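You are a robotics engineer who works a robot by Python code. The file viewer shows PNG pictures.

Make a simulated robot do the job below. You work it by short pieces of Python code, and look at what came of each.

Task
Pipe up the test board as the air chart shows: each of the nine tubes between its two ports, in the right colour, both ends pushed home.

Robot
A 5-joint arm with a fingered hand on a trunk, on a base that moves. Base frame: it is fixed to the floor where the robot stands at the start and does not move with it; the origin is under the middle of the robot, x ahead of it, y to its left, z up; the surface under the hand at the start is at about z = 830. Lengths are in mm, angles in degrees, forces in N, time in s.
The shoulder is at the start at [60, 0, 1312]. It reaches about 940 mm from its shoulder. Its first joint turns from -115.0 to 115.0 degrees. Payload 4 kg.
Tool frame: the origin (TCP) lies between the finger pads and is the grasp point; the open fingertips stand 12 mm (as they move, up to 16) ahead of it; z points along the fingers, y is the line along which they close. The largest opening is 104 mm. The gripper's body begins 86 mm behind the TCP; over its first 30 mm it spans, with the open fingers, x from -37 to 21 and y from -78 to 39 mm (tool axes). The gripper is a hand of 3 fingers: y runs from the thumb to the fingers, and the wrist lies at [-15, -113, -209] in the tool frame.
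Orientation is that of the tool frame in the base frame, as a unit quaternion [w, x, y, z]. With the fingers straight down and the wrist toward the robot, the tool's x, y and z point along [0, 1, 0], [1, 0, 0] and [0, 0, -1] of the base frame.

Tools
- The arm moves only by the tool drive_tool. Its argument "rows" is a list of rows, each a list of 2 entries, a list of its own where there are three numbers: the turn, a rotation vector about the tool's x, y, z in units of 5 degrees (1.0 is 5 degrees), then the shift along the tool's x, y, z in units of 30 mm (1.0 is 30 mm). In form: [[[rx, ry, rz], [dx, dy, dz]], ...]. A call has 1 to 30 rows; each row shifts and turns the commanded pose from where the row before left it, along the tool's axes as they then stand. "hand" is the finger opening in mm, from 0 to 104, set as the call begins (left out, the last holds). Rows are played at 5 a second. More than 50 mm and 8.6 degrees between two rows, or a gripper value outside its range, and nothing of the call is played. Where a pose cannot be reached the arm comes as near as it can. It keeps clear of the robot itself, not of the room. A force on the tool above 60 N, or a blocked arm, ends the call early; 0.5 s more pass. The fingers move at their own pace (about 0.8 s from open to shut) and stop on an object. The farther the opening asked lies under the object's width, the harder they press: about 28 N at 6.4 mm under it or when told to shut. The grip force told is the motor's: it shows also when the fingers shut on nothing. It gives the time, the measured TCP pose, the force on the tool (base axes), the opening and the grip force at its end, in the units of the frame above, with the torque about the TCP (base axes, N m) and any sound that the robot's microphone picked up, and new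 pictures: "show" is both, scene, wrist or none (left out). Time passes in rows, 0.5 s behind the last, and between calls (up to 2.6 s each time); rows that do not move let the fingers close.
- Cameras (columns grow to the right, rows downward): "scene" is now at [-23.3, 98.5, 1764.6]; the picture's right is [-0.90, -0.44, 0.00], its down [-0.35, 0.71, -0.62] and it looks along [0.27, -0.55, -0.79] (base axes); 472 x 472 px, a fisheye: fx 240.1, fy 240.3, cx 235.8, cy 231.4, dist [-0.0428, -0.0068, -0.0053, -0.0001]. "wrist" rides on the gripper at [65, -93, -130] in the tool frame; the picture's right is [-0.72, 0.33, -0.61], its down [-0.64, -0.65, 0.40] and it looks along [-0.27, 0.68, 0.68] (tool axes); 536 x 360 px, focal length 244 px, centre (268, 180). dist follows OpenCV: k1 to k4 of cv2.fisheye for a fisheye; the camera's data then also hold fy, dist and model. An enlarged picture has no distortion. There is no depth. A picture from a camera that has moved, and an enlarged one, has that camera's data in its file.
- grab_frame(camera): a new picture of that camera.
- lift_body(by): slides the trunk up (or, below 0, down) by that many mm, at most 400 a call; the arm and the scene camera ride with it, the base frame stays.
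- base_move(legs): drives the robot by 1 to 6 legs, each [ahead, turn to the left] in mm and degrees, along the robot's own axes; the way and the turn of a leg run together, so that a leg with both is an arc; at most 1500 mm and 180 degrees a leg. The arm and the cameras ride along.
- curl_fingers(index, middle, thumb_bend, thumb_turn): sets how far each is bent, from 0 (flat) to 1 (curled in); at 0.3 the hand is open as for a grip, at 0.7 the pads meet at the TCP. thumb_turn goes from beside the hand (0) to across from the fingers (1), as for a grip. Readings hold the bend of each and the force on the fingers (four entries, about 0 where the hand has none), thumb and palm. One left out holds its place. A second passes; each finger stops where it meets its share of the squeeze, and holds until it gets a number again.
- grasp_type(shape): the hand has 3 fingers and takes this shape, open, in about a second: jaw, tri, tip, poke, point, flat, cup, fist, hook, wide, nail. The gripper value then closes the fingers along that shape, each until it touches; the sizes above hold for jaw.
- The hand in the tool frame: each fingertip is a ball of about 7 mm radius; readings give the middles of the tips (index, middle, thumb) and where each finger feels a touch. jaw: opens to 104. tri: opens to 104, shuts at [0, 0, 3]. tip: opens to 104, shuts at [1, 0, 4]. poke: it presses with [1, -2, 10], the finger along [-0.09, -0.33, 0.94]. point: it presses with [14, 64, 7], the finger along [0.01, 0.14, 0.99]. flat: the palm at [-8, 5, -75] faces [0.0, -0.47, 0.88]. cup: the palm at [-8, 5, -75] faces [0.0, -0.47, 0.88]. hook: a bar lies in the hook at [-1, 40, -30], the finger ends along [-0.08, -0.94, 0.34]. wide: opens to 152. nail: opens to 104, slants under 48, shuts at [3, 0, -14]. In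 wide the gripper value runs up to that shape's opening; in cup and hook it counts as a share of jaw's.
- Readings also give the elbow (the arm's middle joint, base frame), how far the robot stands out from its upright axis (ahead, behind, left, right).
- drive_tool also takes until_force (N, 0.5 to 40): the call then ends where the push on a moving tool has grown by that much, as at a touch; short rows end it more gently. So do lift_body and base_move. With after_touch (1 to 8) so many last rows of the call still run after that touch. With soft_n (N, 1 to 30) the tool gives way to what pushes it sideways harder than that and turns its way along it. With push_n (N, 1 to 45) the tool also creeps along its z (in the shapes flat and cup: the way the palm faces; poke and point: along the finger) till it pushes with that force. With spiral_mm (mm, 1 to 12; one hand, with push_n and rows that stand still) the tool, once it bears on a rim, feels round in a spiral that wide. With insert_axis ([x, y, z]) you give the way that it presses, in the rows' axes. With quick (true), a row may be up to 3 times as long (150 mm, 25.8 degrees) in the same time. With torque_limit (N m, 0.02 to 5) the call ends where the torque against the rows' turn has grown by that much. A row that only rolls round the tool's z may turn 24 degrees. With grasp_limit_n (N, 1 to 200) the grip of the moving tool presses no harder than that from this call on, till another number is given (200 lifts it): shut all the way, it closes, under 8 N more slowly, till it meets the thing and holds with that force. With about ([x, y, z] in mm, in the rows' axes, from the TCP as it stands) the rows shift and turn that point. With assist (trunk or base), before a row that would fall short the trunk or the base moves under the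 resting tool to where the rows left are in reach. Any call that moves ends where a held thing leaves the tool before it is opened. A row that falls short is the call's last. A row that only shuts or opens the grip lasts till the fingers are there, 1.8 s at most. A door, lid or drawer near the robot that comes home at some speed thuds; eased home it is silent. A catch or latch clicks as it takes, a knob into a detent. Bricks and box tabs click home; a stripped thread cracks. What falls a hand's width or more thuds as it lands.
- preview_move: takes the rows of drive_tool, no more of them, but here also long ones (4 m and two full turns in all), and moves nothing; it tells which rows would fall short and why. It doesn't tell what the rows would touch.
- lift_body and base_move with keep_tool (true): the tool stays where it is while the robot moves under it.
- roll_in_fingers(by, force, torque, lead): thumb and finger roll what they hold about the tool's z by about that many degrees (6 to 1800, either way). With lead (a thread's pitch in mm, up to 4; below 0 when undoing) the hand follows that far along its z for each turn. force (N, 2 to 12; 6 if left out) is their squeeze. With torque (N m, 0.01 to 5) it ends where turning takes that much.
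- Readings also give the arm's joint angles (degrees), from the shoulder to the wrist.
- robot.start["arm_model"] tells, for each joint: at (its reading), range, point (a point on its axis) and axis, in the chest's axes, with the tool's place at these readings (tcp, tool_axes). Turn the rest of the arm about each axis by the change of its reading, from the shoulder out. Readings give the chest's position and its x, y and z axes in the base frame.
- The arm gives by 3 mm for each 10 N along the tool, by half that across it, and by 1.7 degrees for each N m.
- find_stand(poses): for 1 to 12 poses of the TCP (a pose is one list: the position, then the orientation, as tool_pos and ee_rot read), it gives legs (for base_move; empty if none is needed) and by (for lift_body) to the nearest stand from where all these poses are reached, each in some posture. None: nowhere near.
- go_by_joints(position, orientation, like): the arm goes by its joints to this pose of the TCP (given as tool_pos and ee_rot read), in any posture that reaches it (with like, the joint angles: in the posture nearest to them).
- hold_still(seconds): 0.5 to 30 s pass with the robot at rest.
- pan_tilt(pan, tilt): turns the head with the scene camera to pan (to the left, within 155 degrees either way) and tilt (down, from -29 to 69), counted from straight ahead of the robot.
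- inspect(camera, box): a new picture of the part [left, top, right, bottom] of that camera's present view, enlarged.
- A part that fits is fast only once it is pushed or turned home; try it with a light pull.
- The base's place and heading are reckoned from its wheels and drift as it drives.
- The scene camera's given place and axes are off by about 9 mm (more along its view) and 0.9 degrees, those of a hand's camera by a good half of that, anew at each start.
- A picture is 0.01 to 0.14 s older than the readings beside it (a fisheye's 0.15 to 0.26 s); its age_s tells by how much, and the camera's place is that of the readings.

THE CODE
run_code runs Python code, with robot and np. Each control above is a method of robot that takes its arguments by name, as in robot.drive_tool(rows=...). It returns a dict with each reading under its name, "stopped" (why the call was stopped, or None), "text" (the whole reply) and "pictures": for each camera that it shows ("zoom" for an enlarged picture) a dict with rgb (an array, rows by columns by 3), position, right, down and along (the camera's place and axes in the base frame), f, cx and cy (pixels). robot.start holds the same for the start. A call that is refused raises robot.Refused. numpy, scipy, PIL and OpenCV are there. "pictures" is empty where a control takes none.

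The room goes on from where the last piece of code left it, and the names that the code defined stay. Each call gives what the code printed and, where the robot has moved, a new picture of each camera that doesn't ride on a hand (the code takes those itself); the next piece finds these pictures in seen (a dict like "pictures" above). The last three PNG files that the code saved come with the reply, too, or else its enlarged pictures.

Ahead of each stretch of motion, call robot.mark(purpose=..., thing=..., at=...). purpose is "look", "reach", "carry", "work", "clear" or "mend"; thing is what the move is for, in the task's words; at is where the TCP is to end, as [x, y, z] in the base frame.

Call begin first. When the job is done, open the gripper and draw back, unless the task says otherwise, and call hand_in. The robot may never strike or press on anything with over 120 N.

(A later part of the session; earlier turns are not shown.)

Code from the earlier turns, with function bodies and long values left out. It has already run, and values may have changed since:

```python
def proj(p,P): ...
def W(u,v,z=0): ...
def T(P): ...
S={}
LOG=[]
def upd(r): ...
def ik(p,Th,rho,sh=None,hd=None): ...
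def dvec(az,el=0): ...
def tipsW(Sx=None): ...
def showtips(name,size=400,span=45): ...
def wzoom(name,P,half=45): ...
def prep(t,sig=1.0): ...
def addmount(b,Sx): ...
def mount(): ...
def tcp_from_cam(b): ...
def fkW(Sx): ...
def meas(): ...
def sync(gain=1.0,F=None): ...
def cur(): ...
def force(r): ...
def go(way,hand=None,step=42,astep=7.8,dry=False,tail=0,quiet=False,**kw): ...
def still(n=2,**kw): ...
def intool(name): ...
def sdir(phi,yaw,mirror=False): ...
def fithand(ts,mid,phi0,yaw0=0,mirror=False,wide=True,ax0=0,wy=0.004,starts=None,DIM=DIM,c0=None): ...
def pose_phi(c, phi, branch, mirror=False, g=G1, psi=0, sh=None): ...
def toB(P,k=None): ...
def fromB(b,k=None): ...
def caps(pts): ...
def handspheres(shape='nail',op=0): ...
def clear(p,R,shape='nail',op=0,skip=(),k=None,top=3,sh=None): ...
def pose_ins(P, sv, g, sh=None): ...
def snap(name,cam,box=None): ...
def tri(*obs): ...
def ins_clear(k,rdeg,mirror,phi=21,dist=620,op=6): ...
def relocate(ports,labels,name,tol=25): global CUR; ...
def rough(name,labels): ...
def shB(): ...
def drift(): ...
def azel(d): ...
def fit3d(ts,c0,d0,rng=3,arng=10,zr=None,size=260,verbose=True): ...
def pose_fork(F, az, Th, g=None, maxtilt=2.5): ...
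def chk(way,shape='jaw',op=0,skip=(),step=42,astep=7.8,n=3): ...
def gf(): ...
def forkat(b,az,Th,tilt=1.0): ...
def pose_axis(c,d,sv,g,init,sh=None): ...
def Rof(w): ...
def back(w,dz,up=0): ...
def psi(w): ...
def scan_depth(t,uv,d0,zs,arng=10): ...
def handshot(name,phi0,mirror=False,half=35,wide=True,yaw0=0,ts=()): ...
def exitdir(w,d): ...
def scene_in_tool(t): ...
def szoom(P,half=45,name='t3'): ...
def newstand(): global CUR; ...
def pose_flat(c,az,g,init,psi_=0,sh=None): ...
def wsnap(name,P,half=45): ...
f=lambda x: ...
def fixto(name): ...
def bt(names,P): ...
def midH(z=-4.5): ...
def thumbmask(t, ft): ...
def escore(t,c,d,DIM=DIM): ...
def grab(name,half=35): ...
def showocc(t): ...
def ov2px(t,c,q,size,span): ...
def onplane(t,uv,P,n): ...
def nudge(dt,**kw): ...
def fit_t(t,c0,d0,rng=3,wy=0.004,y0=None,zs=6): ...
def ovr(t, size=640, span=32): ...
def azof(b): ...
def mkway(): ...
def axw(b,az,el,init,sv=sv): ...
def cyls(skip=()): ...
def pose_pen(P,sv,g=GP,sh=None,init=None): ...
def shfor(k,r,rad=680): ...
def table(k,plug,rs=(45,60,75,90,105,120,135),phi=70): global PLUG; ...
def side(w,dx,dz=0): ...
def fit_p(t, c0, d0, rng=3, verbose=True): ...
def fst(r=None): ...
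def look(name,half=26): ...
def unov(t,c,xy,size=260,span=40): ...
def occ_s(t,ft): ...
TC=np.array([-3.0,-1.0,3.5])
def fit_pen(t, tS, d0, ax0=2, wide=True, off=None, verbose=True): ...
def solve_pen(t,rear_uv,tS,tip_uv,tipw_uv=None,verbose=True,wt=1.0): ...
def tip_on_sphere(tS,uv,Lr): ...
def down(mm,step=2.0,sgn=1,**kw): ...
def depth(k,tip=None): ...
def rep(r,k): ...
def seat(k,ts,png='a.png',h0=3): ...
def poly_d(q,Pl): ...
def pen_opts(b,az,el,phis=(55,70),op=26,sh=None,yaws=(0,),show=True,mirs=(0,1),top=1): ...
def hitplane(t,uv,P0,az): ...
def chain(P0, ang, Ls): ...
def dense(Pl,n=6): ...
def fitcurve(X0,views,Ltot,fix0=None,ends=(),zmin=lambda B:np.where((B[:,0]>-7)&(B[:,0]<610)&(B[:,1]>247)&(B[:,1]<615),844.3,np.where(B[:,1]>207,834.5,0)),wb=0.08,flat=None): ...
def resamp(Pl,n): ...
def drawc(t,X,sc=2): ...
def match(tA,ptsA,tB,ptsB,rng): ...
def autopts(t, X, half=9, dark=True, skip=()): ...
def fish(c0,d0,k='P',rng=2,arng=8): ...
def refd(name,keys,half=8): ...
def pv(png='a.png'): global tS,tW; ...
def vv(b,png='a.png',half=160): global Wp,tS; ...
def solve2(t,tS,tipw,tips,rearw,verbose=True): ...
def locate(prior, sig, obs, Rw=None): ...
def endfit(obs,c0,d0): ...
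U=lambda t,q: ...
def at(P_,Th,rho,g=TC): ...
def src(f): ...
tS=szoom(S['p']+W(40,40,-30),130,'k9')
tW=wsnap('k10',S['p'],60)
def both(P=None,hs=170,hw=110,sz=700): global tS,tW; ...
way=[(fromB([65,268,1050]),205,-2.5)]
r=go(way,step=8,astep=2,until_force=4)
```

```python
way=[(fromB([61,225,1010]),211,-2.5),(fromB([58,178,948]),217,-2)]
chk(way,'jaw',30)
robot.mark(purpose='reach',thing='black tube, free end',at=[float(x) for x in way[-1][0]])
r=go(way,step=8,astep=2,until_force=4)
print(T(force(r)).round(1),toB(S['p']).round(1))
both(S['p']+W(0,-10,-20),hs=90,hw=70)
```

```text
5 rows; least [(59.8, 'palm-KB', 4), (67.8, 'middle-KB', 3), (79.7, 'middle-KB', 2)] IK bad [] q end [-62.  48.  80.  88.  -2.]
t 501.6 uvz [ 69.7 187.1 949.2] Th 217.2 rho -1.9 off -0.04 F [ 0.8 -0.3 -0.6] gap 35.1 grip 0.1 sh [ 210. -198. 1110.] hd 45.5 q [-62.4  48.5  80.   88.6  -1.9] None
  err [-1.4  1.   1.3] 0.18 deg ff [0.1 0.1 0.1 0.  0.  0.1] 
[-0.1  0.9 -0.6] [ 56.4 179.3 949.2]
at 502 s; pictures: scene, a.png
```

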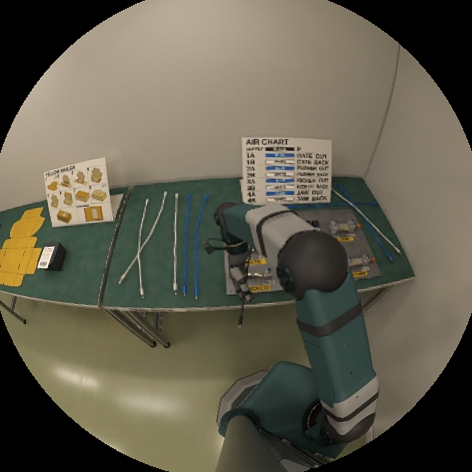

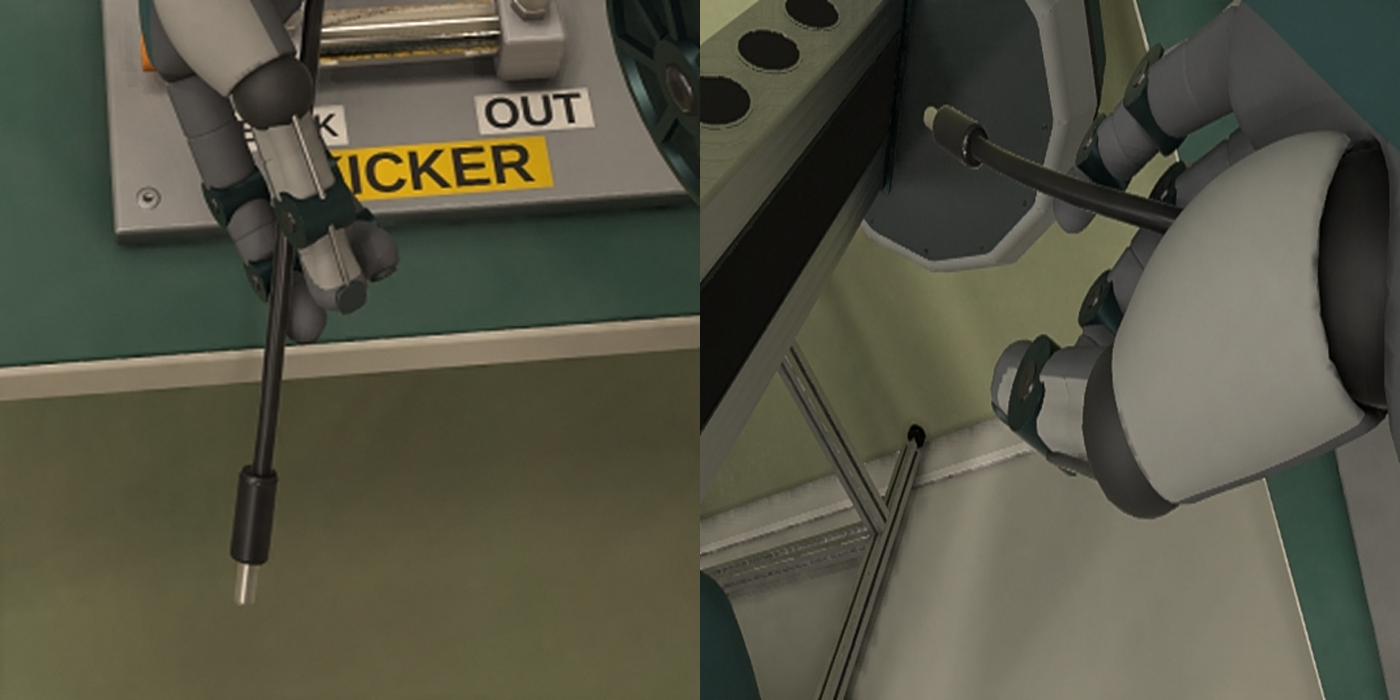

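```python
def uvb(t,x,y,sz=700): return (x*t['rgb'].shape[1]/sz-0.0,y*t['rgb'].shape[0]/sz-0.0)
def tool(P): p,R=meas(); return (np.asarray(P)-p)@R
print(tS['rgb'].shape,tW['rgb'].shape)
for nm,s_,w_ in [('tip',(246,603),(926-700,115)),('front',(250,560),(941-700,124)),('rear',(258,473),(975-700,148))]:
    P_,e=tri((tS,uvb(tS,*s_)),(tW,uvb(tW,*w_))); print(nm,tool(P_).round(1),toB(P_).round(1),e)
X=match(tW,[uvb(tW,x-700,y) for x,y in [(1020,173),(1080,196),(1130,209),(1170,219)]],tS,[uvb(tS,*q) for q in [(262,470),(271,380),(279,300),(286,240),(308,90),(314,0)]],(100,260))
print(tool(X).round(1)); fst()
for f_ in S['fingertips']: print(proj(tS,meas()[0]+meas()[1]@f_)*700/tS['rgb'].shape[1],proj(tW,meas()[0]+meas()[1]@f_)*700/tW['rgb'].shape[1]+[700,0])
```

```text
(472, 472, 3) (360, 536, 3)
tip [51.8 72.5 67.9] [ 23.1 117.3 862. ] [1.1, 1.1]
front [46.4 66.7 57.7] [ 25.3 126.8 870.3] [0.9, 0.9]
rear [35.6 54.  37.2] [ 29.9 146.1 887.9] [0.1, 0.1]
[ 139.7 -116.1  904.3] 0.0
[ 158.1 -130.3  920. ] 0.1
[ 170.4 -140.3  928. ] 0.0
[ 179.2 -147.6  933.4] 0.3
[[ 23.4  42.7  16.1]
 [ 11.   32.7  -6.9]
 [  2.2  28.4 -21.8]
 [ -4.2  25.6 -32.3]]
t 501.6 bend [0.42, 0.73, 0.71, 1.0] tips [[6.5, 44.3, 4.0], [-10.6, 1.3, -1.8], [5.5, -6.9, 3.5]] ff [0.1, 0.1, 0.0, 0.1] gap 35.1 grip 0.1 
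[303.43780645 319.77462321] [1079.00379048  130.7964676 ]
[374.47040616 252.01601044] [1088.58798484  258.82520053]
[337.90558615 287.57659017] [1026.36560179  253.37138193]
at 502 s; pictures: none, as the robot has not moved
```

```python
w1=pose_axis(fromB([30,160,946]),dvec(-102,-17),sdir(66,0,True),TC,(217,-2)); print(toB(w1[0]),w1[1:],ik(*w1))
chk([w1],'jaw',30)
robot.mark(purpose='reach',thing='black tube, free end',at=[float(x) for x in w1[0]])
r=go([w1],step=6,astep=2,until_force=4)
print(T(force(r)).round(1),toB(S['p']).round(1))
both(S['p']+W(0,-10,-20),hs=70,hw=60)
```

```text
[ 26.34950511 162.93959017 945.46834273] (np.float64(219.06979663469036), np.float64(14.024324336970615)) [-66.00189365  49.02392243  80.25951478  89.78635942  14.02432434]
2 rows; least [(64.0, 'palm-KB', 0), (69.8, 'palm-KB', 1)] IK bad [] q end [-66.  49.  80.  90.  14.]
t 503.8 uvz [ 39.7 171.2 945.5] Th 219.0 rho 13.7 off -0.02 F [ 0.  -0.7  0.4] gap 35.1 grip 0.1 sh [ 210. -198. 1110.] hd 45.5 q [-66.   48.9  80.3  89.7  13.8] None
  err [-0.1 -0.2  0.3] 0.33 deg ff [0.  0.1 0.1 0.  0.1 0.1] 
[0.6 0.3 0.4] [ 26.8 162.5 945.5]
at 504 s; pictures: scene, a.png
```

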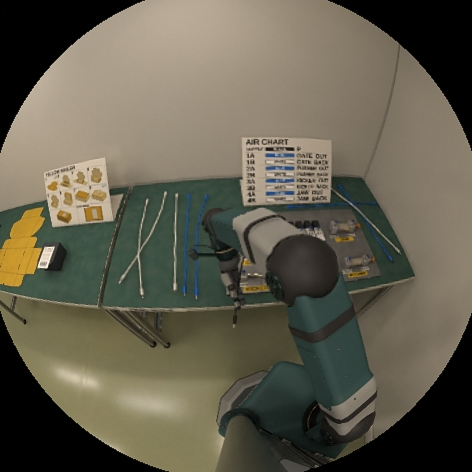

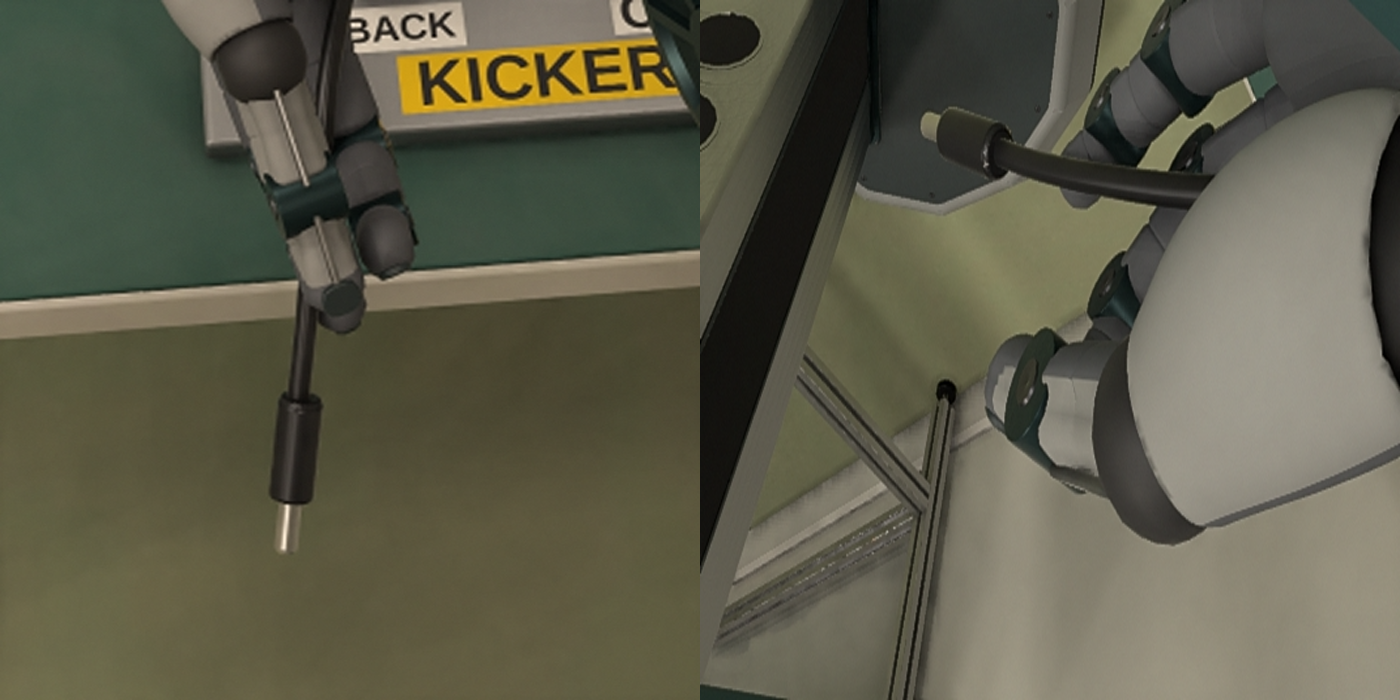

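```python
def mtip(obs):
    out=[]
    for nm,s_,w_ in obs:
        P_,e=tri((tS,uvb(tS,*s_)),(tW,uvb(tW,w_[0]-700,w_[1]))); print(nm,tool(P_).round(1),toB(P_).round(1),e); out.append(P_)
    return out
mtip([('tip',(286,551),(923,121)),('front',(291,500),(944,130)),('rear',(300,402),(996,151))])
X=match(tW,[uvb(tW,x-700,y) for x,y in [(1040,165),(1090,177),(1140,185),(1200,190)]],tS,[uvb(tS,*q) for q in [(300,398),(305,330),(309,290),(325,120),(336,0)]],(100,260))
print(tool(X).round(1)); print(toB(X).round(1)); fst(); print([np.round(azel(S['R'][:,i])) for i in range(3)])
```

```text
tip [40.7 56.  55.8] [  5.3 117.7 871.9] [1.2, 1.2]
front [35.4 50.9 44.8] [  7.3 127.6 880.4] [1.3, 1.3]
rear [24.6 41.9 23.5] [ 11.9 147.3 896.1] [0.6, 0.6]
[144.3 -95.4 906.7] 0.2
[ 156.5 -104.6  917.1] 0.0
[ 167.1 -112.7  925. ] 0.3
[ 178.5 -121.2  932.6] 0.2
[[ 17.1  36.1   8.1]
 [  9.6  30.6  -7.9]
 [  3.   26.9 -21.5]
 [ -3.6  23.8 -35.9]]
[[ 14.8 161.7 906.7]
 [ 17.7 176.7 917.1]
 [ 20.4 189.8 925. ]
 [ 23.  203.8 932.6]]
t 503.8 bend [0.42, 0.73, 0.71, 1.0] tips [[6.5, 44.3, 4.0], [-10.6, 1.3, -1.8], [5.5, -6.9, 3.5]] ff [0.0, 0.1, 0.1, 0.1] gap 35.1 grip 0.1 
[array([-169.,   -9.]), array([ 71., -73.]), array([-77., -15.])]
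at 504 s; pictures: none, as the robot has not moved
```

```python
for b,rho in [([80,153,945],12),([120,149,945],10),([150,150,945],8)]:
    w=(fromB(b),217,rho); R_=Rof(w); print(b,[np.round(azel(R_[:,i])) for i in range(3)],np.degrees(np.arctan2(b[1]-551,b[0]-119.5)).round(),ik(*w).round())
way=[(fromB([70,155,945]),218,13),(fromB([112,150,945]),217,10)]
chk(way,'jaw',30)
robot.mark(purpose='reach',thing='black tube, free end',at=[float(x) for x in way[-1][0]])
r=go(way,step=10,astep=3,until_force=4)
print(T(force(r)).round(1),toB(S['p']).round(1))
both(S['p']+W(0,-10,-20),hs=70,hw=60)
```

```text
[80, 153, 945] [array([-175.,   -7.]), array([ 72., -72.]), array([-83., -16.])] -96.0 [-59.  43.  90.  83.  12.]
[120, 149, 945] [array([-179.,   -6.]), array([ 71., -73.]), array([-87., -16.])] -90.0 [-54.  41.  94.  82.  10.]
[150, 150, 945] [array([178.,  -5.]), array([ 72., -73.]), array([-91., -16.])] -86.0 [-49.  41.  95.  81.   8.]
4 rows; least [(65.9, 'palm-KB', 1), (66.8, 'palm-KB', 0), (73.0, 'palm-KB', 2)] IK bad [] q end [-55.  42.  93.  82.  10.]
t 507.9 uvz [126.3 156.3 944.6] Th 216.7 rho 9.9 off -0.14 F [ 1.1 -0.5  0.6] gap 35.1 grip 0.0 sh [ 210. -198. 1110.] hd 45.5 q [-54.7  41.7  93.3  81.8  10. ] None
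  err [ 0.8 -0.1 -0.1] 0.24 deg ff [0.  0.1 0.1 0.1 0.1 0. ] 
[0.  1.2 0.6] [113.8 150.  944.6]
at 508 s; pictures: scene, a.png
```

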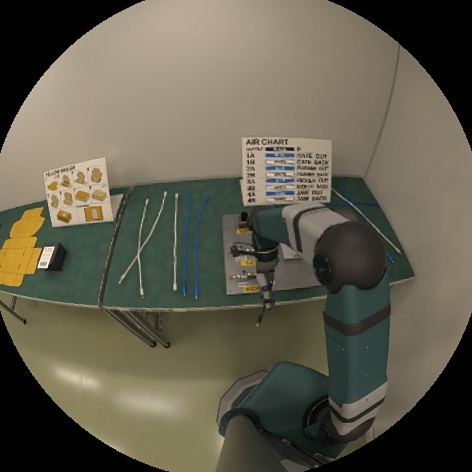

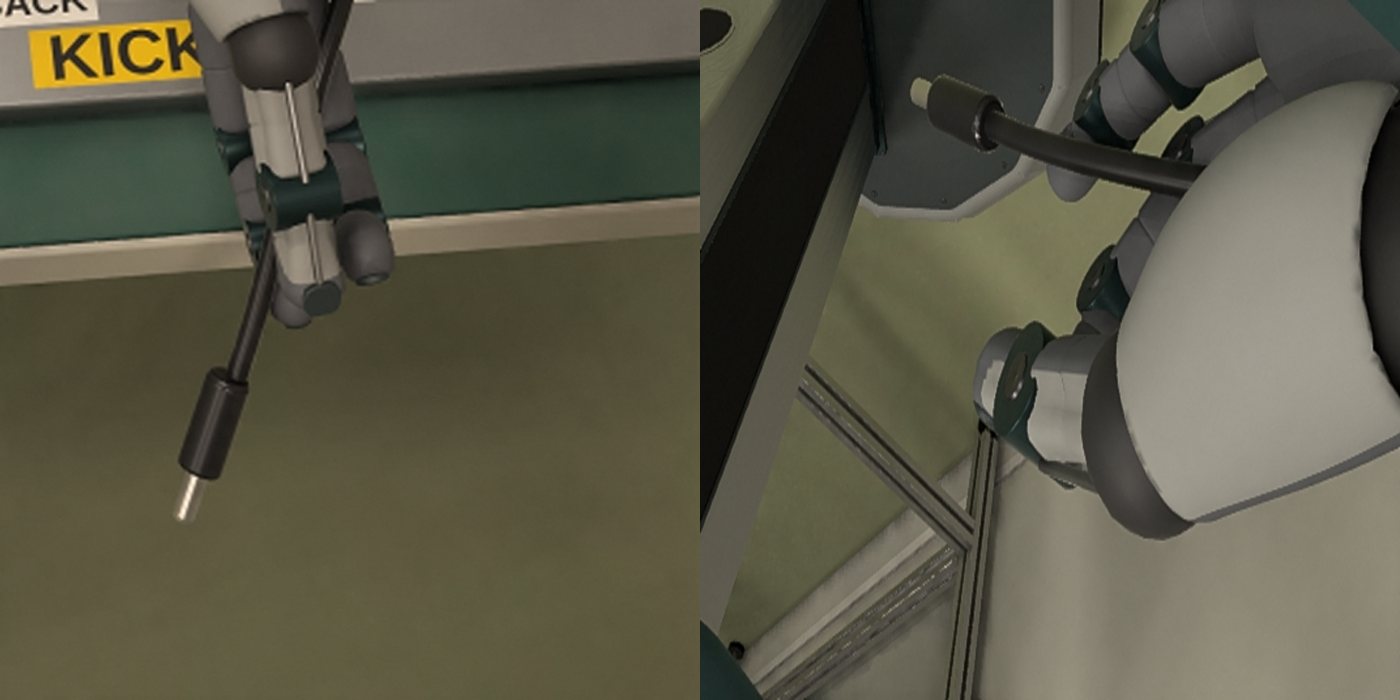

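```python
mtip([('tip',(183,519),(914,88)),('front',(199,474),(934,100)),('rear',(228,374),(988,123))])
import collections
for i,nm,bi in [(0,'index',0),(1,'middle',1),(2,'thumb',2)]:
    d=collections.defaultdict(list)
    for L in LOG:
        if 'bend' in L and 'fingertips' in L: d[(round(float(L['bend'][bi])*50)/50, round(float(L['bend'][3]),1) if i==2 else 0)].append(L['fingertips'][i])
    print(nm)
    for k in sorted(d): 
        a=np.array(d[k]); print('  ',k,len(a),np.unique(a.round(0),axis=0)[:4].tolist())
```

```text
tip [47.2 57.3 51.1] [ 75.3 114.8 870.7] [0.3, 0.3]
front [41.4 51.9 41.2] [ 79.7 123.  879.4] [0.7, 0.7]
rear [29.5 41.7 19. ] [ 88.7 142.1 896.6] [0.7, 0.7]
index
   (0.3, 0) 5 [[5.0, 58.0, 3.0], [6.0, 58.0, 3.0], [6.0, 59.0, 3.0]]
   (0.32, 0) 10 [[-0.0, 54.0, 4.0], [0.0, 56.0, 4.0], [0.0, 58.0, 2.0], [1.0, 55.0, 3.0]]
   (0.4, 0) 1 [[7.0, 45.0, 4.0]]
   (0.42, 0) 7 [[4.0, 43.0, 4.0], [6.0, 43.0, 3.0], [6.0, 44.0, 4.0]]
   (0.52, 0) 3 [[6.0, 29.0, 3.0], [6.0, 29.0, 4.0], [6.0, 30.0, 3.0]]
   (0.56, 0) 13 [[6.0, 22.0, 4.0], [6.0, 24.0, 4.0], [6.0, 24.0, 5.0], [6.0, 26.0, 4.0]]
   (0.58, 0) 7 [[0.0, 22.0, 4.0], [6.0, 25.0, 3.0], [7.0, 22.0, 4.0]]
   (0.6, 0) 21 [[0.0, 19.0, 4.0], [4.0, 20.0, 4.0], [5.0, 19.0, 4.0], [5.0, 20.0, 5.0]]
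   (0.62, 0) 7 [[-0.0, 16.0, 4.0], [-0.0, 17.0, 4.0], [6.0, 16.0, 5.0], [6.0, 17.0, 5.0]]
   (0.64, 0) 11 [[1.0, 27.0, -14.0], [6.0, 15.0, 4.0]]
   (0.66, 0) 1 [[5.0, 11.0, 4.0]]
   (0.68, 0) 27 [[5.0, 4.0, 5.0], [5.0, 10.0, 4.0], [5.0, 11.0, 4.0], [6.0, 4.0, 4.0]]
   (0.7, 0) 9 [[1.0, 22.0, -15.0], [4.0, 6.0, 2.0], [5.0, 8.0, 3.0], [6.0, 6.0, 4.0]]
   (0.72, 0) 57 [[1.0, 19.0, -13.0], [2.0, 18.0, -14.0], [2.0, 18.0, -12.0], [2.0, 19.0, -14.0]]
   (0.74, 0) 1 [[3.0, 10.0, -14.0]]
   (0.76, 0) 27 [[3.0, 8.0, -13.0], [3.0, 9.0, -14.0], [3.0, 9.0, -13.0], [3.0, 10.0, -14.0]]
middle
   (0.3, 0) 7 [[-11.0, 59.0, 4.0], [-10.0, 60.0, 4.0]]
   (0.36, 0) 3 [[-12.0, 53.0, 3.0], [-11.0, 50.0, 4.0], [-11.0, 52.0, 5.0]]
   (0.4, 0) 1 [[-10.0, 45.0, 3.0]]
   (0.52, 0) 3 [[-11.0, 29.0, 4.0]]
   (0.56, 0) 13 [[-12.0, 24.0, 3.0], [-12.0, 24.0, 4.0], [-11.0, 24.0, 5.0], [-11.0, 27.0, 3.0]]
   (0.58, 0) 3 [[-11.0, 22.0, 4.0]]
   (0.6, 0) 10 [[-12.0, 19.0, 4.0], [-11.0, 18.0, 5.0], [-11.0, 19.0, 4.0], [-11.0, 19.0, 6.0]]
   (0.62, 0) 1 [[-11.0, 17.0, 4.0]]
   (0.64, 0) 10 [[-12.0, 11.0, 6.0], [-11.0, 14.0, 4.0], [-11.0, 15.0, 4.0], [-10.0, 14.0, 4.0]]
   (0.66, 0) 3 [[-11.0, 10.0, 6.0], [-10.0, 11.0, 6.0]]
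   (0.68, 0) 14 [[-12.0, 8.0, 4.0], [-12.0, 8.0, 5.0], [-12.0, 11.0, 4.0], [-11.0, 7.0, 4.0]]
   (0.7, 0) 8 [[-12.0, 5.0, 3.0], [-12.0, 5.0, 4.0], [-12.0, 6.0, 3.0], [-12.0, 7.0, 4.0]]
   (0.72, 0) 52 [[-12.0, -0.0, 3.0], [-12.0, 1.0, -2.0], [-12.0, 1.0, -0.0], [-12.0, 3.0, 5.0]]
   (0.76, 0) 5 [[-11.0, -3.0, -6.0], [-11.0, -2.0, -6.0], [-10.0, -3.0, -7.0]]
   (0.9, 0) 1 [[-9.0, -4.0, -43.0]]
   (0.92, 0) 45 [[-10.0, -4.0, -47.0], [-10.0, -3.0, -47.0], [-9.0, -5.0, -44.0], [-9.0, -4.0, -48.0]]
   (0.96, 0) 4 [[-9.0, -4.0, -54.0], [-9.0, -4.0, -52.0], [-9.0, -4.0, -50.0], [-9.0, -2.0, -53.0]]
   (0.98, 0) 5 [[-9.0, -3.0, -55.0], [-9.0, -3.0, -54.0], [-9.0, -2.0, -54.0]]
   (1.0, 0) 19 [[-9.0, -3.0, -59.0], [-9.0, -2.0, -59.0], [-8.0, -2.0, -59.0], [-8.0, -2.0, -58.0]]
thumb
   (0.3, 1.0) 4 [[-1.0, -59.0, 2.0], [0.0, -59.0, 2.0]]
   (0.32, 1.0) 7 [[-1.0, -59.0, 2.0], [-1.0, -55.0, 3.0], [0.0, -57.0, 3.0], [2.0, -59.0, 3.0]]
   (0.34, 1.0) 4 [[0.0, -60.0, 3.0], [-0.0, -58.0, 2.0], [0.0, -54.0, 2.0], [1.0, -57.0, 2.0]]
   (0.4, 1.0) 1 [[-0.0, -46.0, 3.0]]
   (0.44, 1.0) 4 [[1.0, -28.0, -15.0]]
   (0.5, 1.0) 53 [[1.0, -18.0, -15.0], [1.0, -16.0, -16.0], [2.0, -23.0, -15.0], [2.0, -20.0, -15.0]]
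   (0.52, 1.0) 4 [[-1.0, -30.0, 2.0], [0.0, -30.0, 3.0], [3.0, -7.0, -15.0]]
   (0.54, 1.0) 4 [[0.0, -30.0, 3.0], [0.0, -28.0, 3.0]]
   (0.56, 1.0) 8 [[-1.0, -25.0, 4.0], [0.0, -25.0, 2.0], [0.0, -24.0, 4.0], [-0.0, -23.0, 2.0]]
   (0.58, 1.0) 5 [[0.0, -25.0, 3.0]]
   (0.6, 1.0) 16 [[0.0, -23.0, 3.0], [-0.0, -22.0, 3.0], [0.0, -21.0, 3.0], [0.0, -20.0, 3.0]]
   (0.62, 1.0) 4 [[0.0, -20.0, 2.0], [0.0, -20.0, 3.0], [0.0, -19.0, 3.0], [1.0, -18.0, 4.0]]
   (0.64, 1.0) 11 [[-0.0, -18.0, 3.0], [-0.0, -16.0, 2.0], [-0.0, -15.0, 3.0], [1.0, -17.0, 3.0]]
   (0.66, 1.0) 1 [[-1.0, -12.0, 2.0]]
   (0.68, 1.0) 40 [[-2.0, -11.0, 3.0], [-2.0, -9.0, 2.0], [-1.0, -12.0, 4.0], [-1.0, -9.0, 2.0]]
   (0.7, 1.0) 14 [[-2.0, 0.0, 1.0], [-0.0, -12.0, 4.0], [0.0, -11.0, 4.0], [-0.0, -7.0, 3.0]]
   (0.72, 1.0) 25 [[-0.0, -8.0, 3.0], [-0.0, -6.0, 2.0], [0.0, -1.0, -0.0], [1.0, -1.0, 1.0]]
   (1.0, 1.0) 2 [[2.0, -9.0, -16.0], [3.0, -6.0, -16.0]]
at 508 s; pictures: none, as the robot has not moved
```

```python
gI=np.array([7,6,-18.])
Pc=fromB([108,183,950])
print(toB(meas()[0]+meas()[1]@gI))
for Th,rho in [(217,10),(205,-40),(200,-60),(195,-75),(190,-85)]:
    w=at(Pc,Th,rho,gI); R_=Rof(w); dt=R_.T@dvec(-92,0)
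    print(Th,rho,[np.round(azel(R_[:,i])) for i in range(3)],'tube in tool',dt.round(2),'g',(R_.T@[0,0,-1]).round(2),ik(*w).round(),clear(w[0],R_,'jaw',40))
```

```text
[104.63547883 168.36426383 943.54289578]
217 10 [array([-179.,   -6.]), array([ 72., -73.]), array([-87., -16.])] tube in tool [ 0.06 -0.29  0.96] g [0.1  0.95 0.28] [-54.  43.  90.  84.  10.] [('palm-KO', 70.5), ('index-board', 76.4), ('index-table', 79.5)]
205 -40 [array([-130.,   16.]), array([162., -54.]), array([-51., -32.])] tube in tool [ 0.75 -0.16  0.64] g [-0.27  0.8   0.53] [-57.  37.  96.  72. -40.] [('middle-table', 76.1), ('middle-board', 81.0), ('middle-KB', 84.6)]
200 -60 [array([-108.,   17.]), array([180., -45.]), array([-33., -40.])] tube in tool [0.92 0.02 0.39] g [-0.3   0.7   0.65] [-58.  34. 100.  66. -60.] [('middle-table', 75.3), ('middle-board', 83.8), ('middle-KB', 93.6)]
195 -75 [array([-91.,  14.]), array([-168.,  -39.]), array([-17., -47.])] tube in tool [0.97 0.18 0.17] g [-0.25  0.63  0.73] [-59.  30. 105.  60. -75.] [('middle-table', 75.9), ('middle-board', 83.6), ('middle-KB', 104.4)]
190 -85 [array([-80.,  10.]), array([-162.,  -37.]), array([ -2., -51.])] tube in tool [0.96 0.27 0.  ] g [-0.17  0.6   0.78] [-60.  27. 109.  54. -85.] [('middle-table', 76.9), ('middle-board', 84.0), ('middle-kicker', 105.4)]
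at 508 s; pictures: none, as the robot has not moved
```

```python
Pc=fromB([106,181,950])
way=[at(fromB([105,177,947]),208,-25,gI),at(Pc,200,-55,gI),at(Pc,194,-78,gI)]
chk(way,'jaw',40)
robot.mark(purpose='mend',thing='black tube, free end',at=[float(x) for x in way[-1][0]])
r=upd(robot.curl_fingers(index=0.68,middle=0.47,thumb_bend=0.70)); fst(r)
both(S['p']+W(0,-10,-20),hs=70,hw=60)
```

```text
14 rows; least [(73.8, 'palm-KO', 0), (74.5, 'middle-board', 2), (74.6, 'middle-table', 3)] IK bad [] q end [-60.  29. 106.  59. -78.]
t 509.0 bend [0.66, 0.48, 0.72, 1.0] tips [[5.5, 10.9, 5.2], [-10.6, 35.8, 3.9], [3.8, -9.2, 4.0]] ff [0.0, 0.0, 0.1, 0.0] gap 4.7 grip 0.1 ('', None)
at 509 s; pictures: scene, a.png
```

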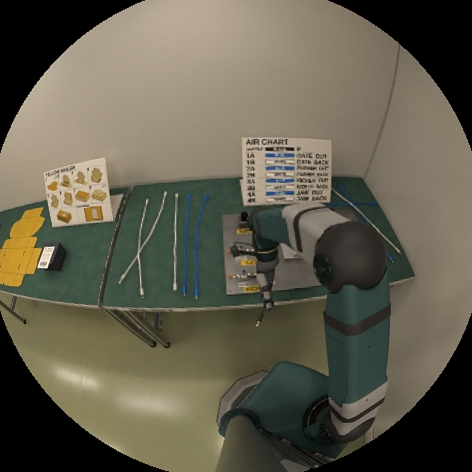

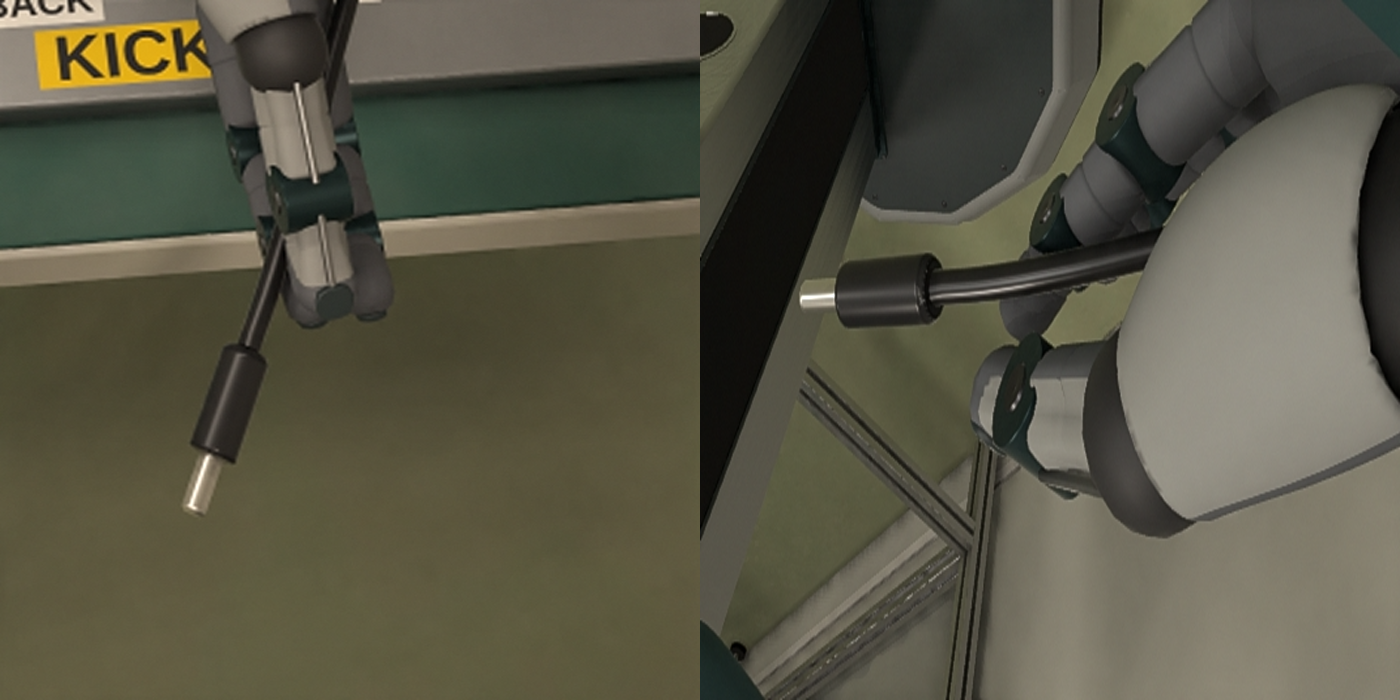

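```python
mtip([('tip',(193,513),(802,295)),('front',(211,455),(838,294)),('rear',(245,352),(932,288))])
Pc=fromB([106,187,950])
way=[at(fromB([105,182,947]),210,-15,gI),at(Pc,201,-52,gI),at(Pc,194,-78,gI)]
r=go(way,step=15,astep=5)
print(T(force(r)).round(1),toB(S['p']).round(1))
both(S['p']+W(0,-10,0),hs=80,hw=70)
```

```text
tip [48.  -5.8 49. ] [ 68.8  98.2 931.4] [1.0, 1.0]
front [41.6 -5.6 37.3] [ 74.1 109.9 935.2] [1.5, 1.5]
rear [27.7 -1.1 15.7] [ 86.3 132.8 938.5] [0.7, 0.7]
t 513.7 uvz [133.9 198.8 938.3] Th 194.0 rho -77.5 off -0.03 F [-0.5  0.4  0.3] gap 3.4 grip 0.1 sh [ 210. -198. 1110.] hd 45.5 q [-59.6  30.3 104.4  59.3 -77.6] None
  err [-1.5  0.2 -0.3] 0.29 deg ff [0.1 0.1 0.  0.  0.  0.1] 
[-0.2 -0.6  0.3] [120.2 192.7 938.3]
at 514 s; pictures: scene, a.png
```

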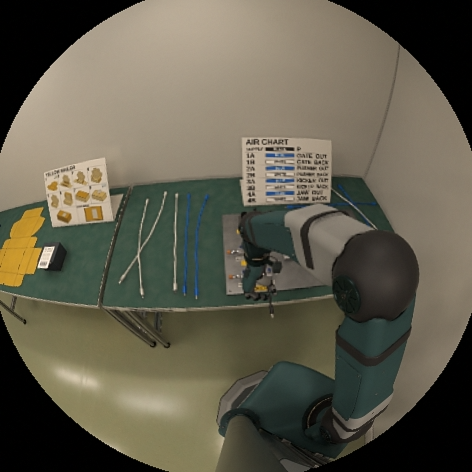

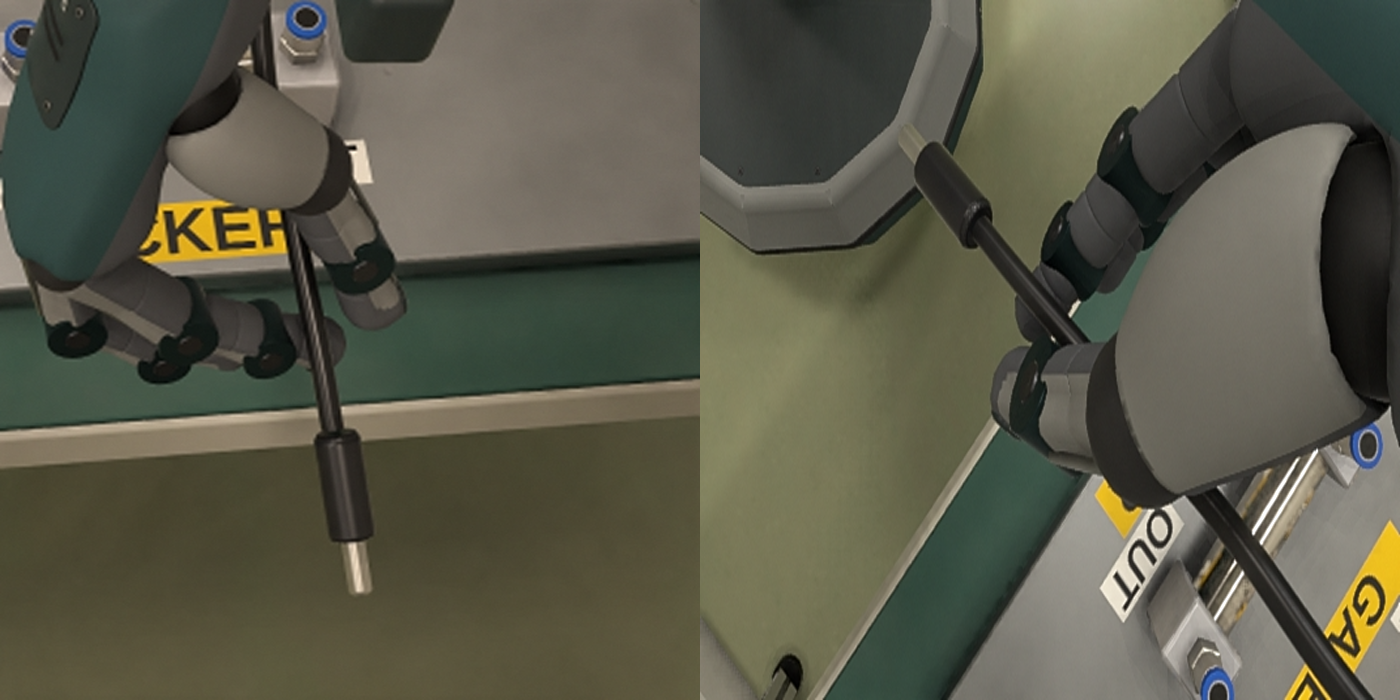

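```python
mtip([('tip',(360,592),(905,128)),('front',(351,538),(929,165)),('rear',(337,437),(977,224))])
X=match(tW,[uvb(tW,x-700,y) for x,y in [(1010,268),(1045,312),(1075,342),(1215,510),(1300,625)]],tS,[uvb(tS,*q) for q in [(333,430),(315,330),(296,230),(265,70),(259,0),(230,-200)]],(100,260))
print(tool(X).round(1)); fst()
robot.mark(purpose='mend',thing='black tube, free end',at=[float(x) for x in S['p']])
r=upd(robot.curl_fingers(middle=0.72)); fst(r)
both(S['p']+W(0,-10,0),hs=60,hw=50)
```

```text
tip [58.3 31.3 29.5] [120.1 125.9 910.6] [0.4, 0.4]
front [47.6 26.3 24.4] [119.8 137.9 915. ] [0.7, 0.7]
rear [31.3 14.2  8.9] [117.7 158.3 930.3] [0.4, 0.4]
[ 108.1 -192.2  924.1] 0.1
[ 120.5 -196.8  931.1] 0.1
[ 129.2 -198.5  942.4] 0.1
[ 166.4 -211.3  964.9] 0.0
[ 185.3 -219.4  975.4] 0.1
[[ 17.2  15.3  11.7]
 [  5.9   9.2   3.9]
 [  0.2   2.1  -7.1]
 [-32.6 -16.5 -32.2]
 [-50.2 -26.5 -43.4]]
t 513.7 bend [0.67, 0.47, 0.72, 1.0] tips [[5.9, 9.2, 3.6], [-11.2, 36.5, 4.6], [3.8, -9.2, 4.0]] ff [0.1, 0.1, 0.0, 0.1] gap 3.4 grip 0.1 
t 514.8 bend [0.67, 0.72, 0.71, 1.0] tips [[5.9, 9.2, 3.6], [-11.0, 3.5, 0.3], [3.3, -7.7, 3.9]] ff [0.0, 0.0, 0.1, 0.0] gap 3.2 grip 0.0 ('', None)
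at 515 s; pictures: scene, a.png
```

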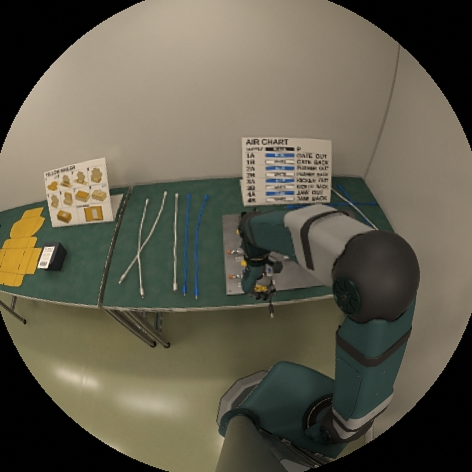

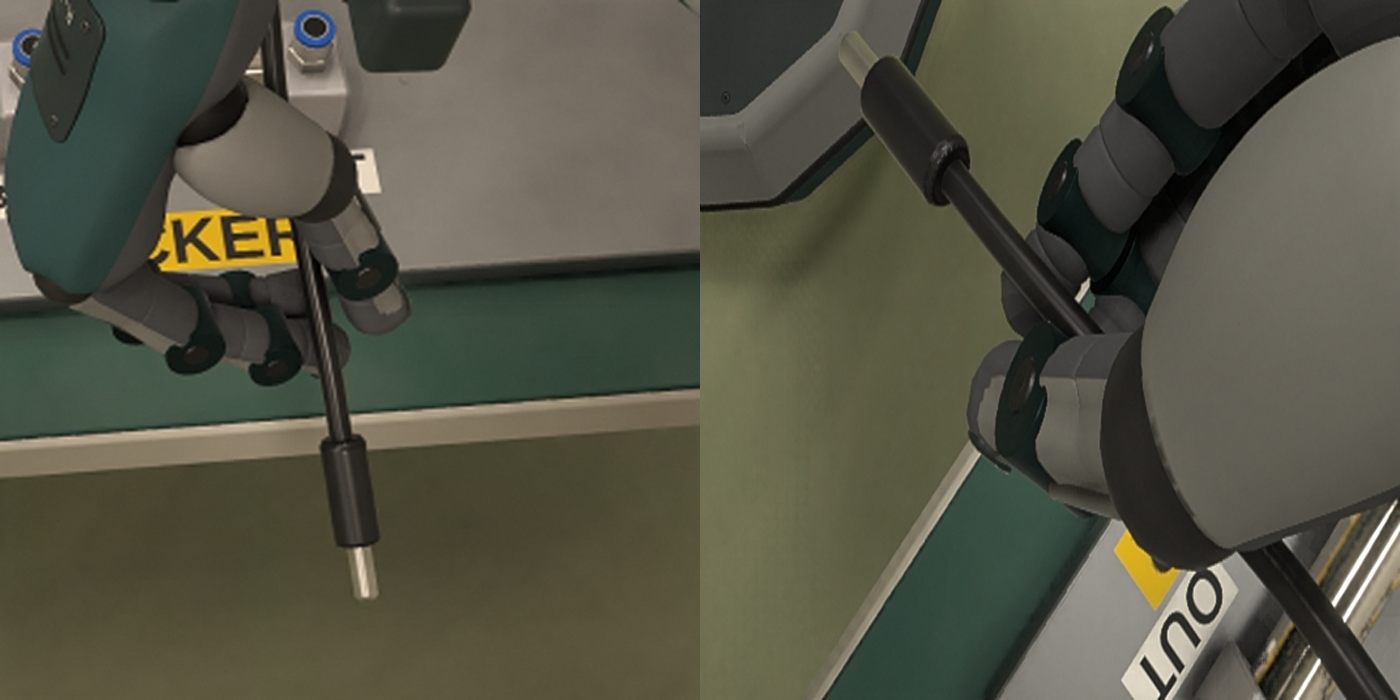

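```python
gM=np.array([-11,-2,-14.]); Pm=meas()[0]+meas()[1]@gM; print(toB(Pm))
Pm=fromB([114,205,950])
w1=pose_axis(Pm,dvec(-91,-17),sdir(67,0,True),gM,(217,-10)); print(toB(w1[0]),w1[1:],ik(*w1))
way=[at(Pm,202,-50,gM),w1]
chk(way,'jaw',20)
r=upd(robot.curl_fingers(index=0.585)); fst(r)
r=go(way,step=15,astep=5)
print(T(force(r)).round(1),toB(S['p']).round(1))
both(S['p']+W(0,-15,0),hs=60,hw=55)
```

```text
[112.12237252 205.4446624  947.54896947]
[109.12038244 188.66401152 944.49325408] (np.float64(211.39147984134726), np.float64(-16.85158736193385)) [-56.39158221  44.32159752  86.07477112  80.99511121 -16.85158736]
10 rows; least [(62.7, 'palm-KB', 9), (64.1, 'palm-KB', 8), (67.7, 'palm-KB', 7)] IK bad [] q end [-56.  44.  86.  81. -17.]
t 515.7 bend [0.58, 0.72, 0.7, 1.0] tips [[5.6, 21.9, 3.9], [-11.0, 3.2, 0.5], [4.7, -8.7, 2.7]] ff [0.1, 0.1, 0.0, 0.1] gap 15.7 grip 0.1 ('', None)
t 519.1 uvz [122.2 193.8 944.2] Th 211.7 rho -16.6 off 0.04 F [ 0.4  0.2 -0.3] gap 16.1 grip 0.1 sh [ 210. -198. 1110.] hd 45.5 q [-56.2  44.4  86.1  81.1 -16.8] None
  err [ 0.1 -0.9 -0.4] 0.30 deg ff [0.1 0.  0.  0.  0.  0.1] 
[-0.3  0.3 -0.3] [108.7 187.3 944.2]
at 519 s; pictures: scene, a.png
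```

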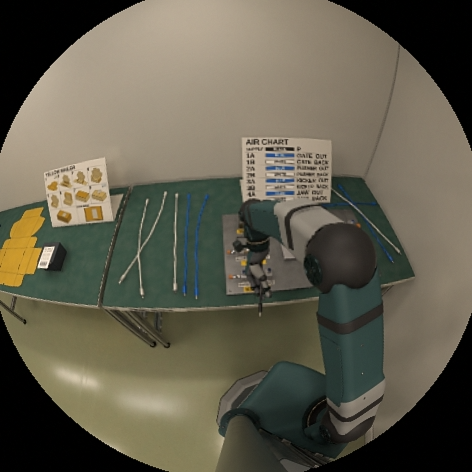

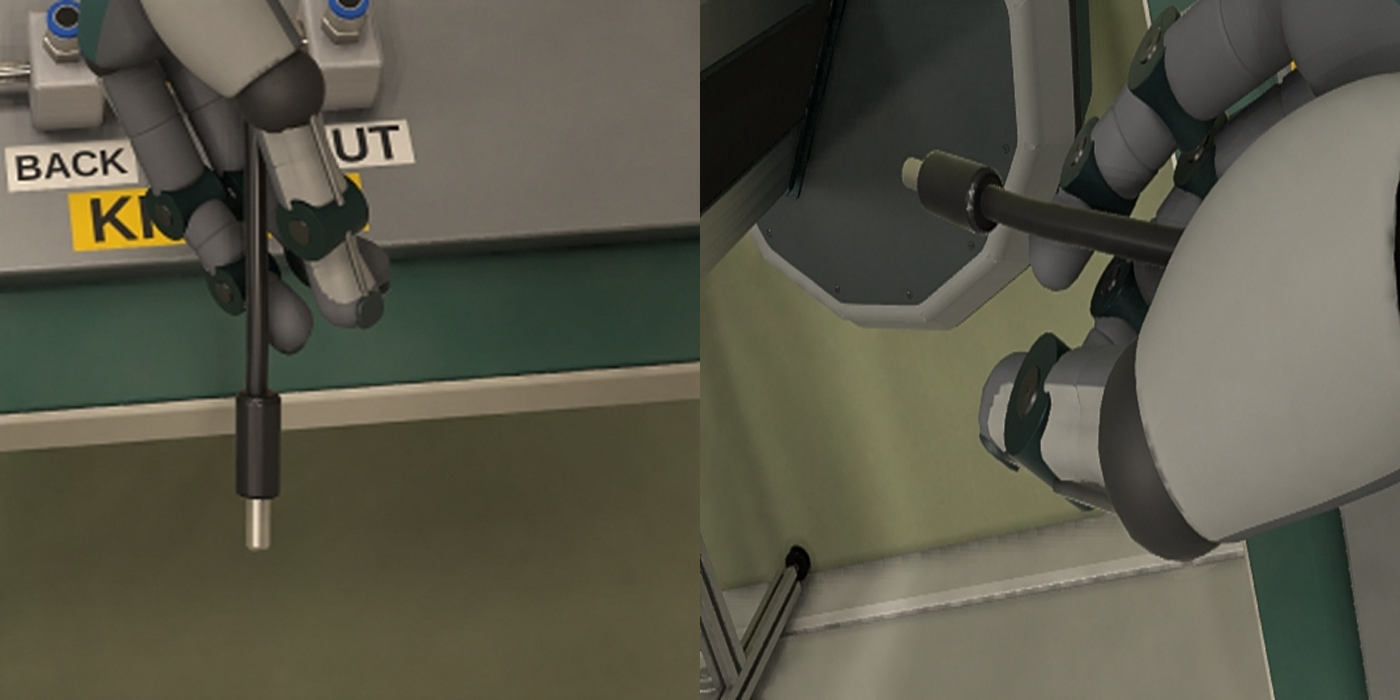

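```python
r=upd(robot.curl_fingers(index=0.68,middle=0.47,thumb_bend=0.70)); fst(r)
Pc=meas()[0]+meas()[1]@gI; print(toB(Pc))
Pc=fromB([108,200,950])
way=[at(Pc,201,-55,gI),at(Pc,196,-92,gI)]
chk(way,'jaw',40)
robot.mark(purpose='mend',thing='black tube, free end',at=[float(x) for x in way[-1][0]])
r=go(way,step=15,astep=5)
print(T(force(r)).round(1),toB(S['p']).round(1))
both(S['p']+W(0,-10,0),hs=60,hw=55)
```

```text
t 520.3 bend [0.67, 0.48, 0.72, 1.0] tips [[7.2, 9.1, 3.4], [-10.9, 35.8, 4.5], [3.2, -8.8, 4.3]] ff [0.1, 0.0, 0.0, 0.0] gap 4.0 grip 0.0 ('', None)
[ 94.06245669 201.34247543 946.92758269]
12 rows; least [(63.4, 'middle-KB', 0), (64.5, 'middle-KB', 1), (66.2, 'middle-KB', 2)] IK bad [] q end [-60.  32. 101.  63. -92.]
t 524.2 uvz [135.1 214.3 938.6] Th 195.8 rho -92.1 off -0.00 F [-0.1  0.5 -0.5] gap 4.0 grip 0.2 sh [ 210. -198. 1110.] hd 45.5 q [-59.5  32.1 101.2  62.6 -92.1] None
  err [-0.3 -0.2  1.3] 0.22 deg ff [0.1 0.1 0.1 0.  0.  0. ] 
[-0.4 -0.3 -0.5] [121.1 208.2 938.6]
at 524 s; pictures: scene, a.png
```

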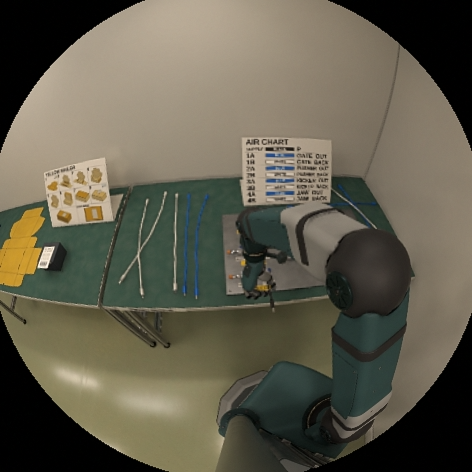

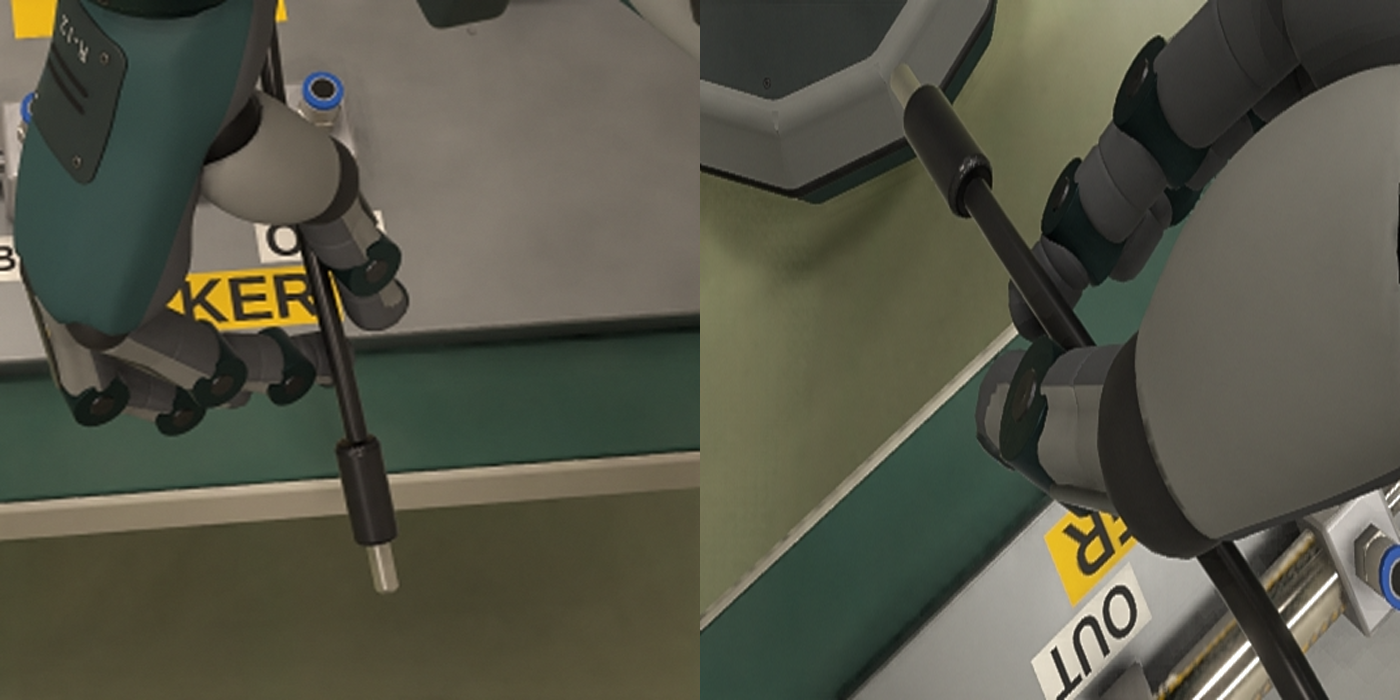

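```python
mtip([('tip',(387,589),(899,68)),('front',(374,540),(922,112)),('rear',(357,446),(970,185))])
X=match(tW,[uvb(tW,x-700,y) for x,y in [(1000,235),(1040,297),(1070,342),(1215,560),(1285,680)]],tS,[uvb(tS,*q) for q in [(355,440),(335,340),(315,250),(272,70),(268,0),(240,-200)]],(100,260))
print(tool(X).round(1)); fst(); print((S['R'].T@[0,0,-1]).round(2))
```

```text
tip [50.6 39.7 30.3] [128.  145.2 906.5] [1.3, 1.3]
front [41.4 33.5 25.4] [126.4 156.3 911.4] [1.8, 1.8]
rear [27.7 19.  10.4] [123.  175.  927.6] [1.4, 1.4]
[ 118.3 -202.2  923. ] 0.0
[ 131.2 -205.6  934.8] 0.0
[ 139.7 -207.8  942.5] 0.1
[ 172.7 -215.8  968.8] 0.2
[ 187.4 -220.5  975.3] 0.1
[[ 17.2  18.   13.3]
 [  7.7   7.7   2.4]
 [  1.5   1.   -4.9]
 [-23.8 -22.8 -30.3]
 [-36.6 -31.2 -36.9]]
t 524.2 bend [0.67, 0.47, 0.72, 1.0] tips [[7.2, 9.1, 3.4], [-11.4, 36.9, 4.1], [3.2, -8.8, 4.3]] ff [0.1, 0.1, 0.0, 0.0] gap 4.0 grip 0.2 
[-0.27  0.57  0.77]
at 524 s; pictures: none, as the robot has not moved
```

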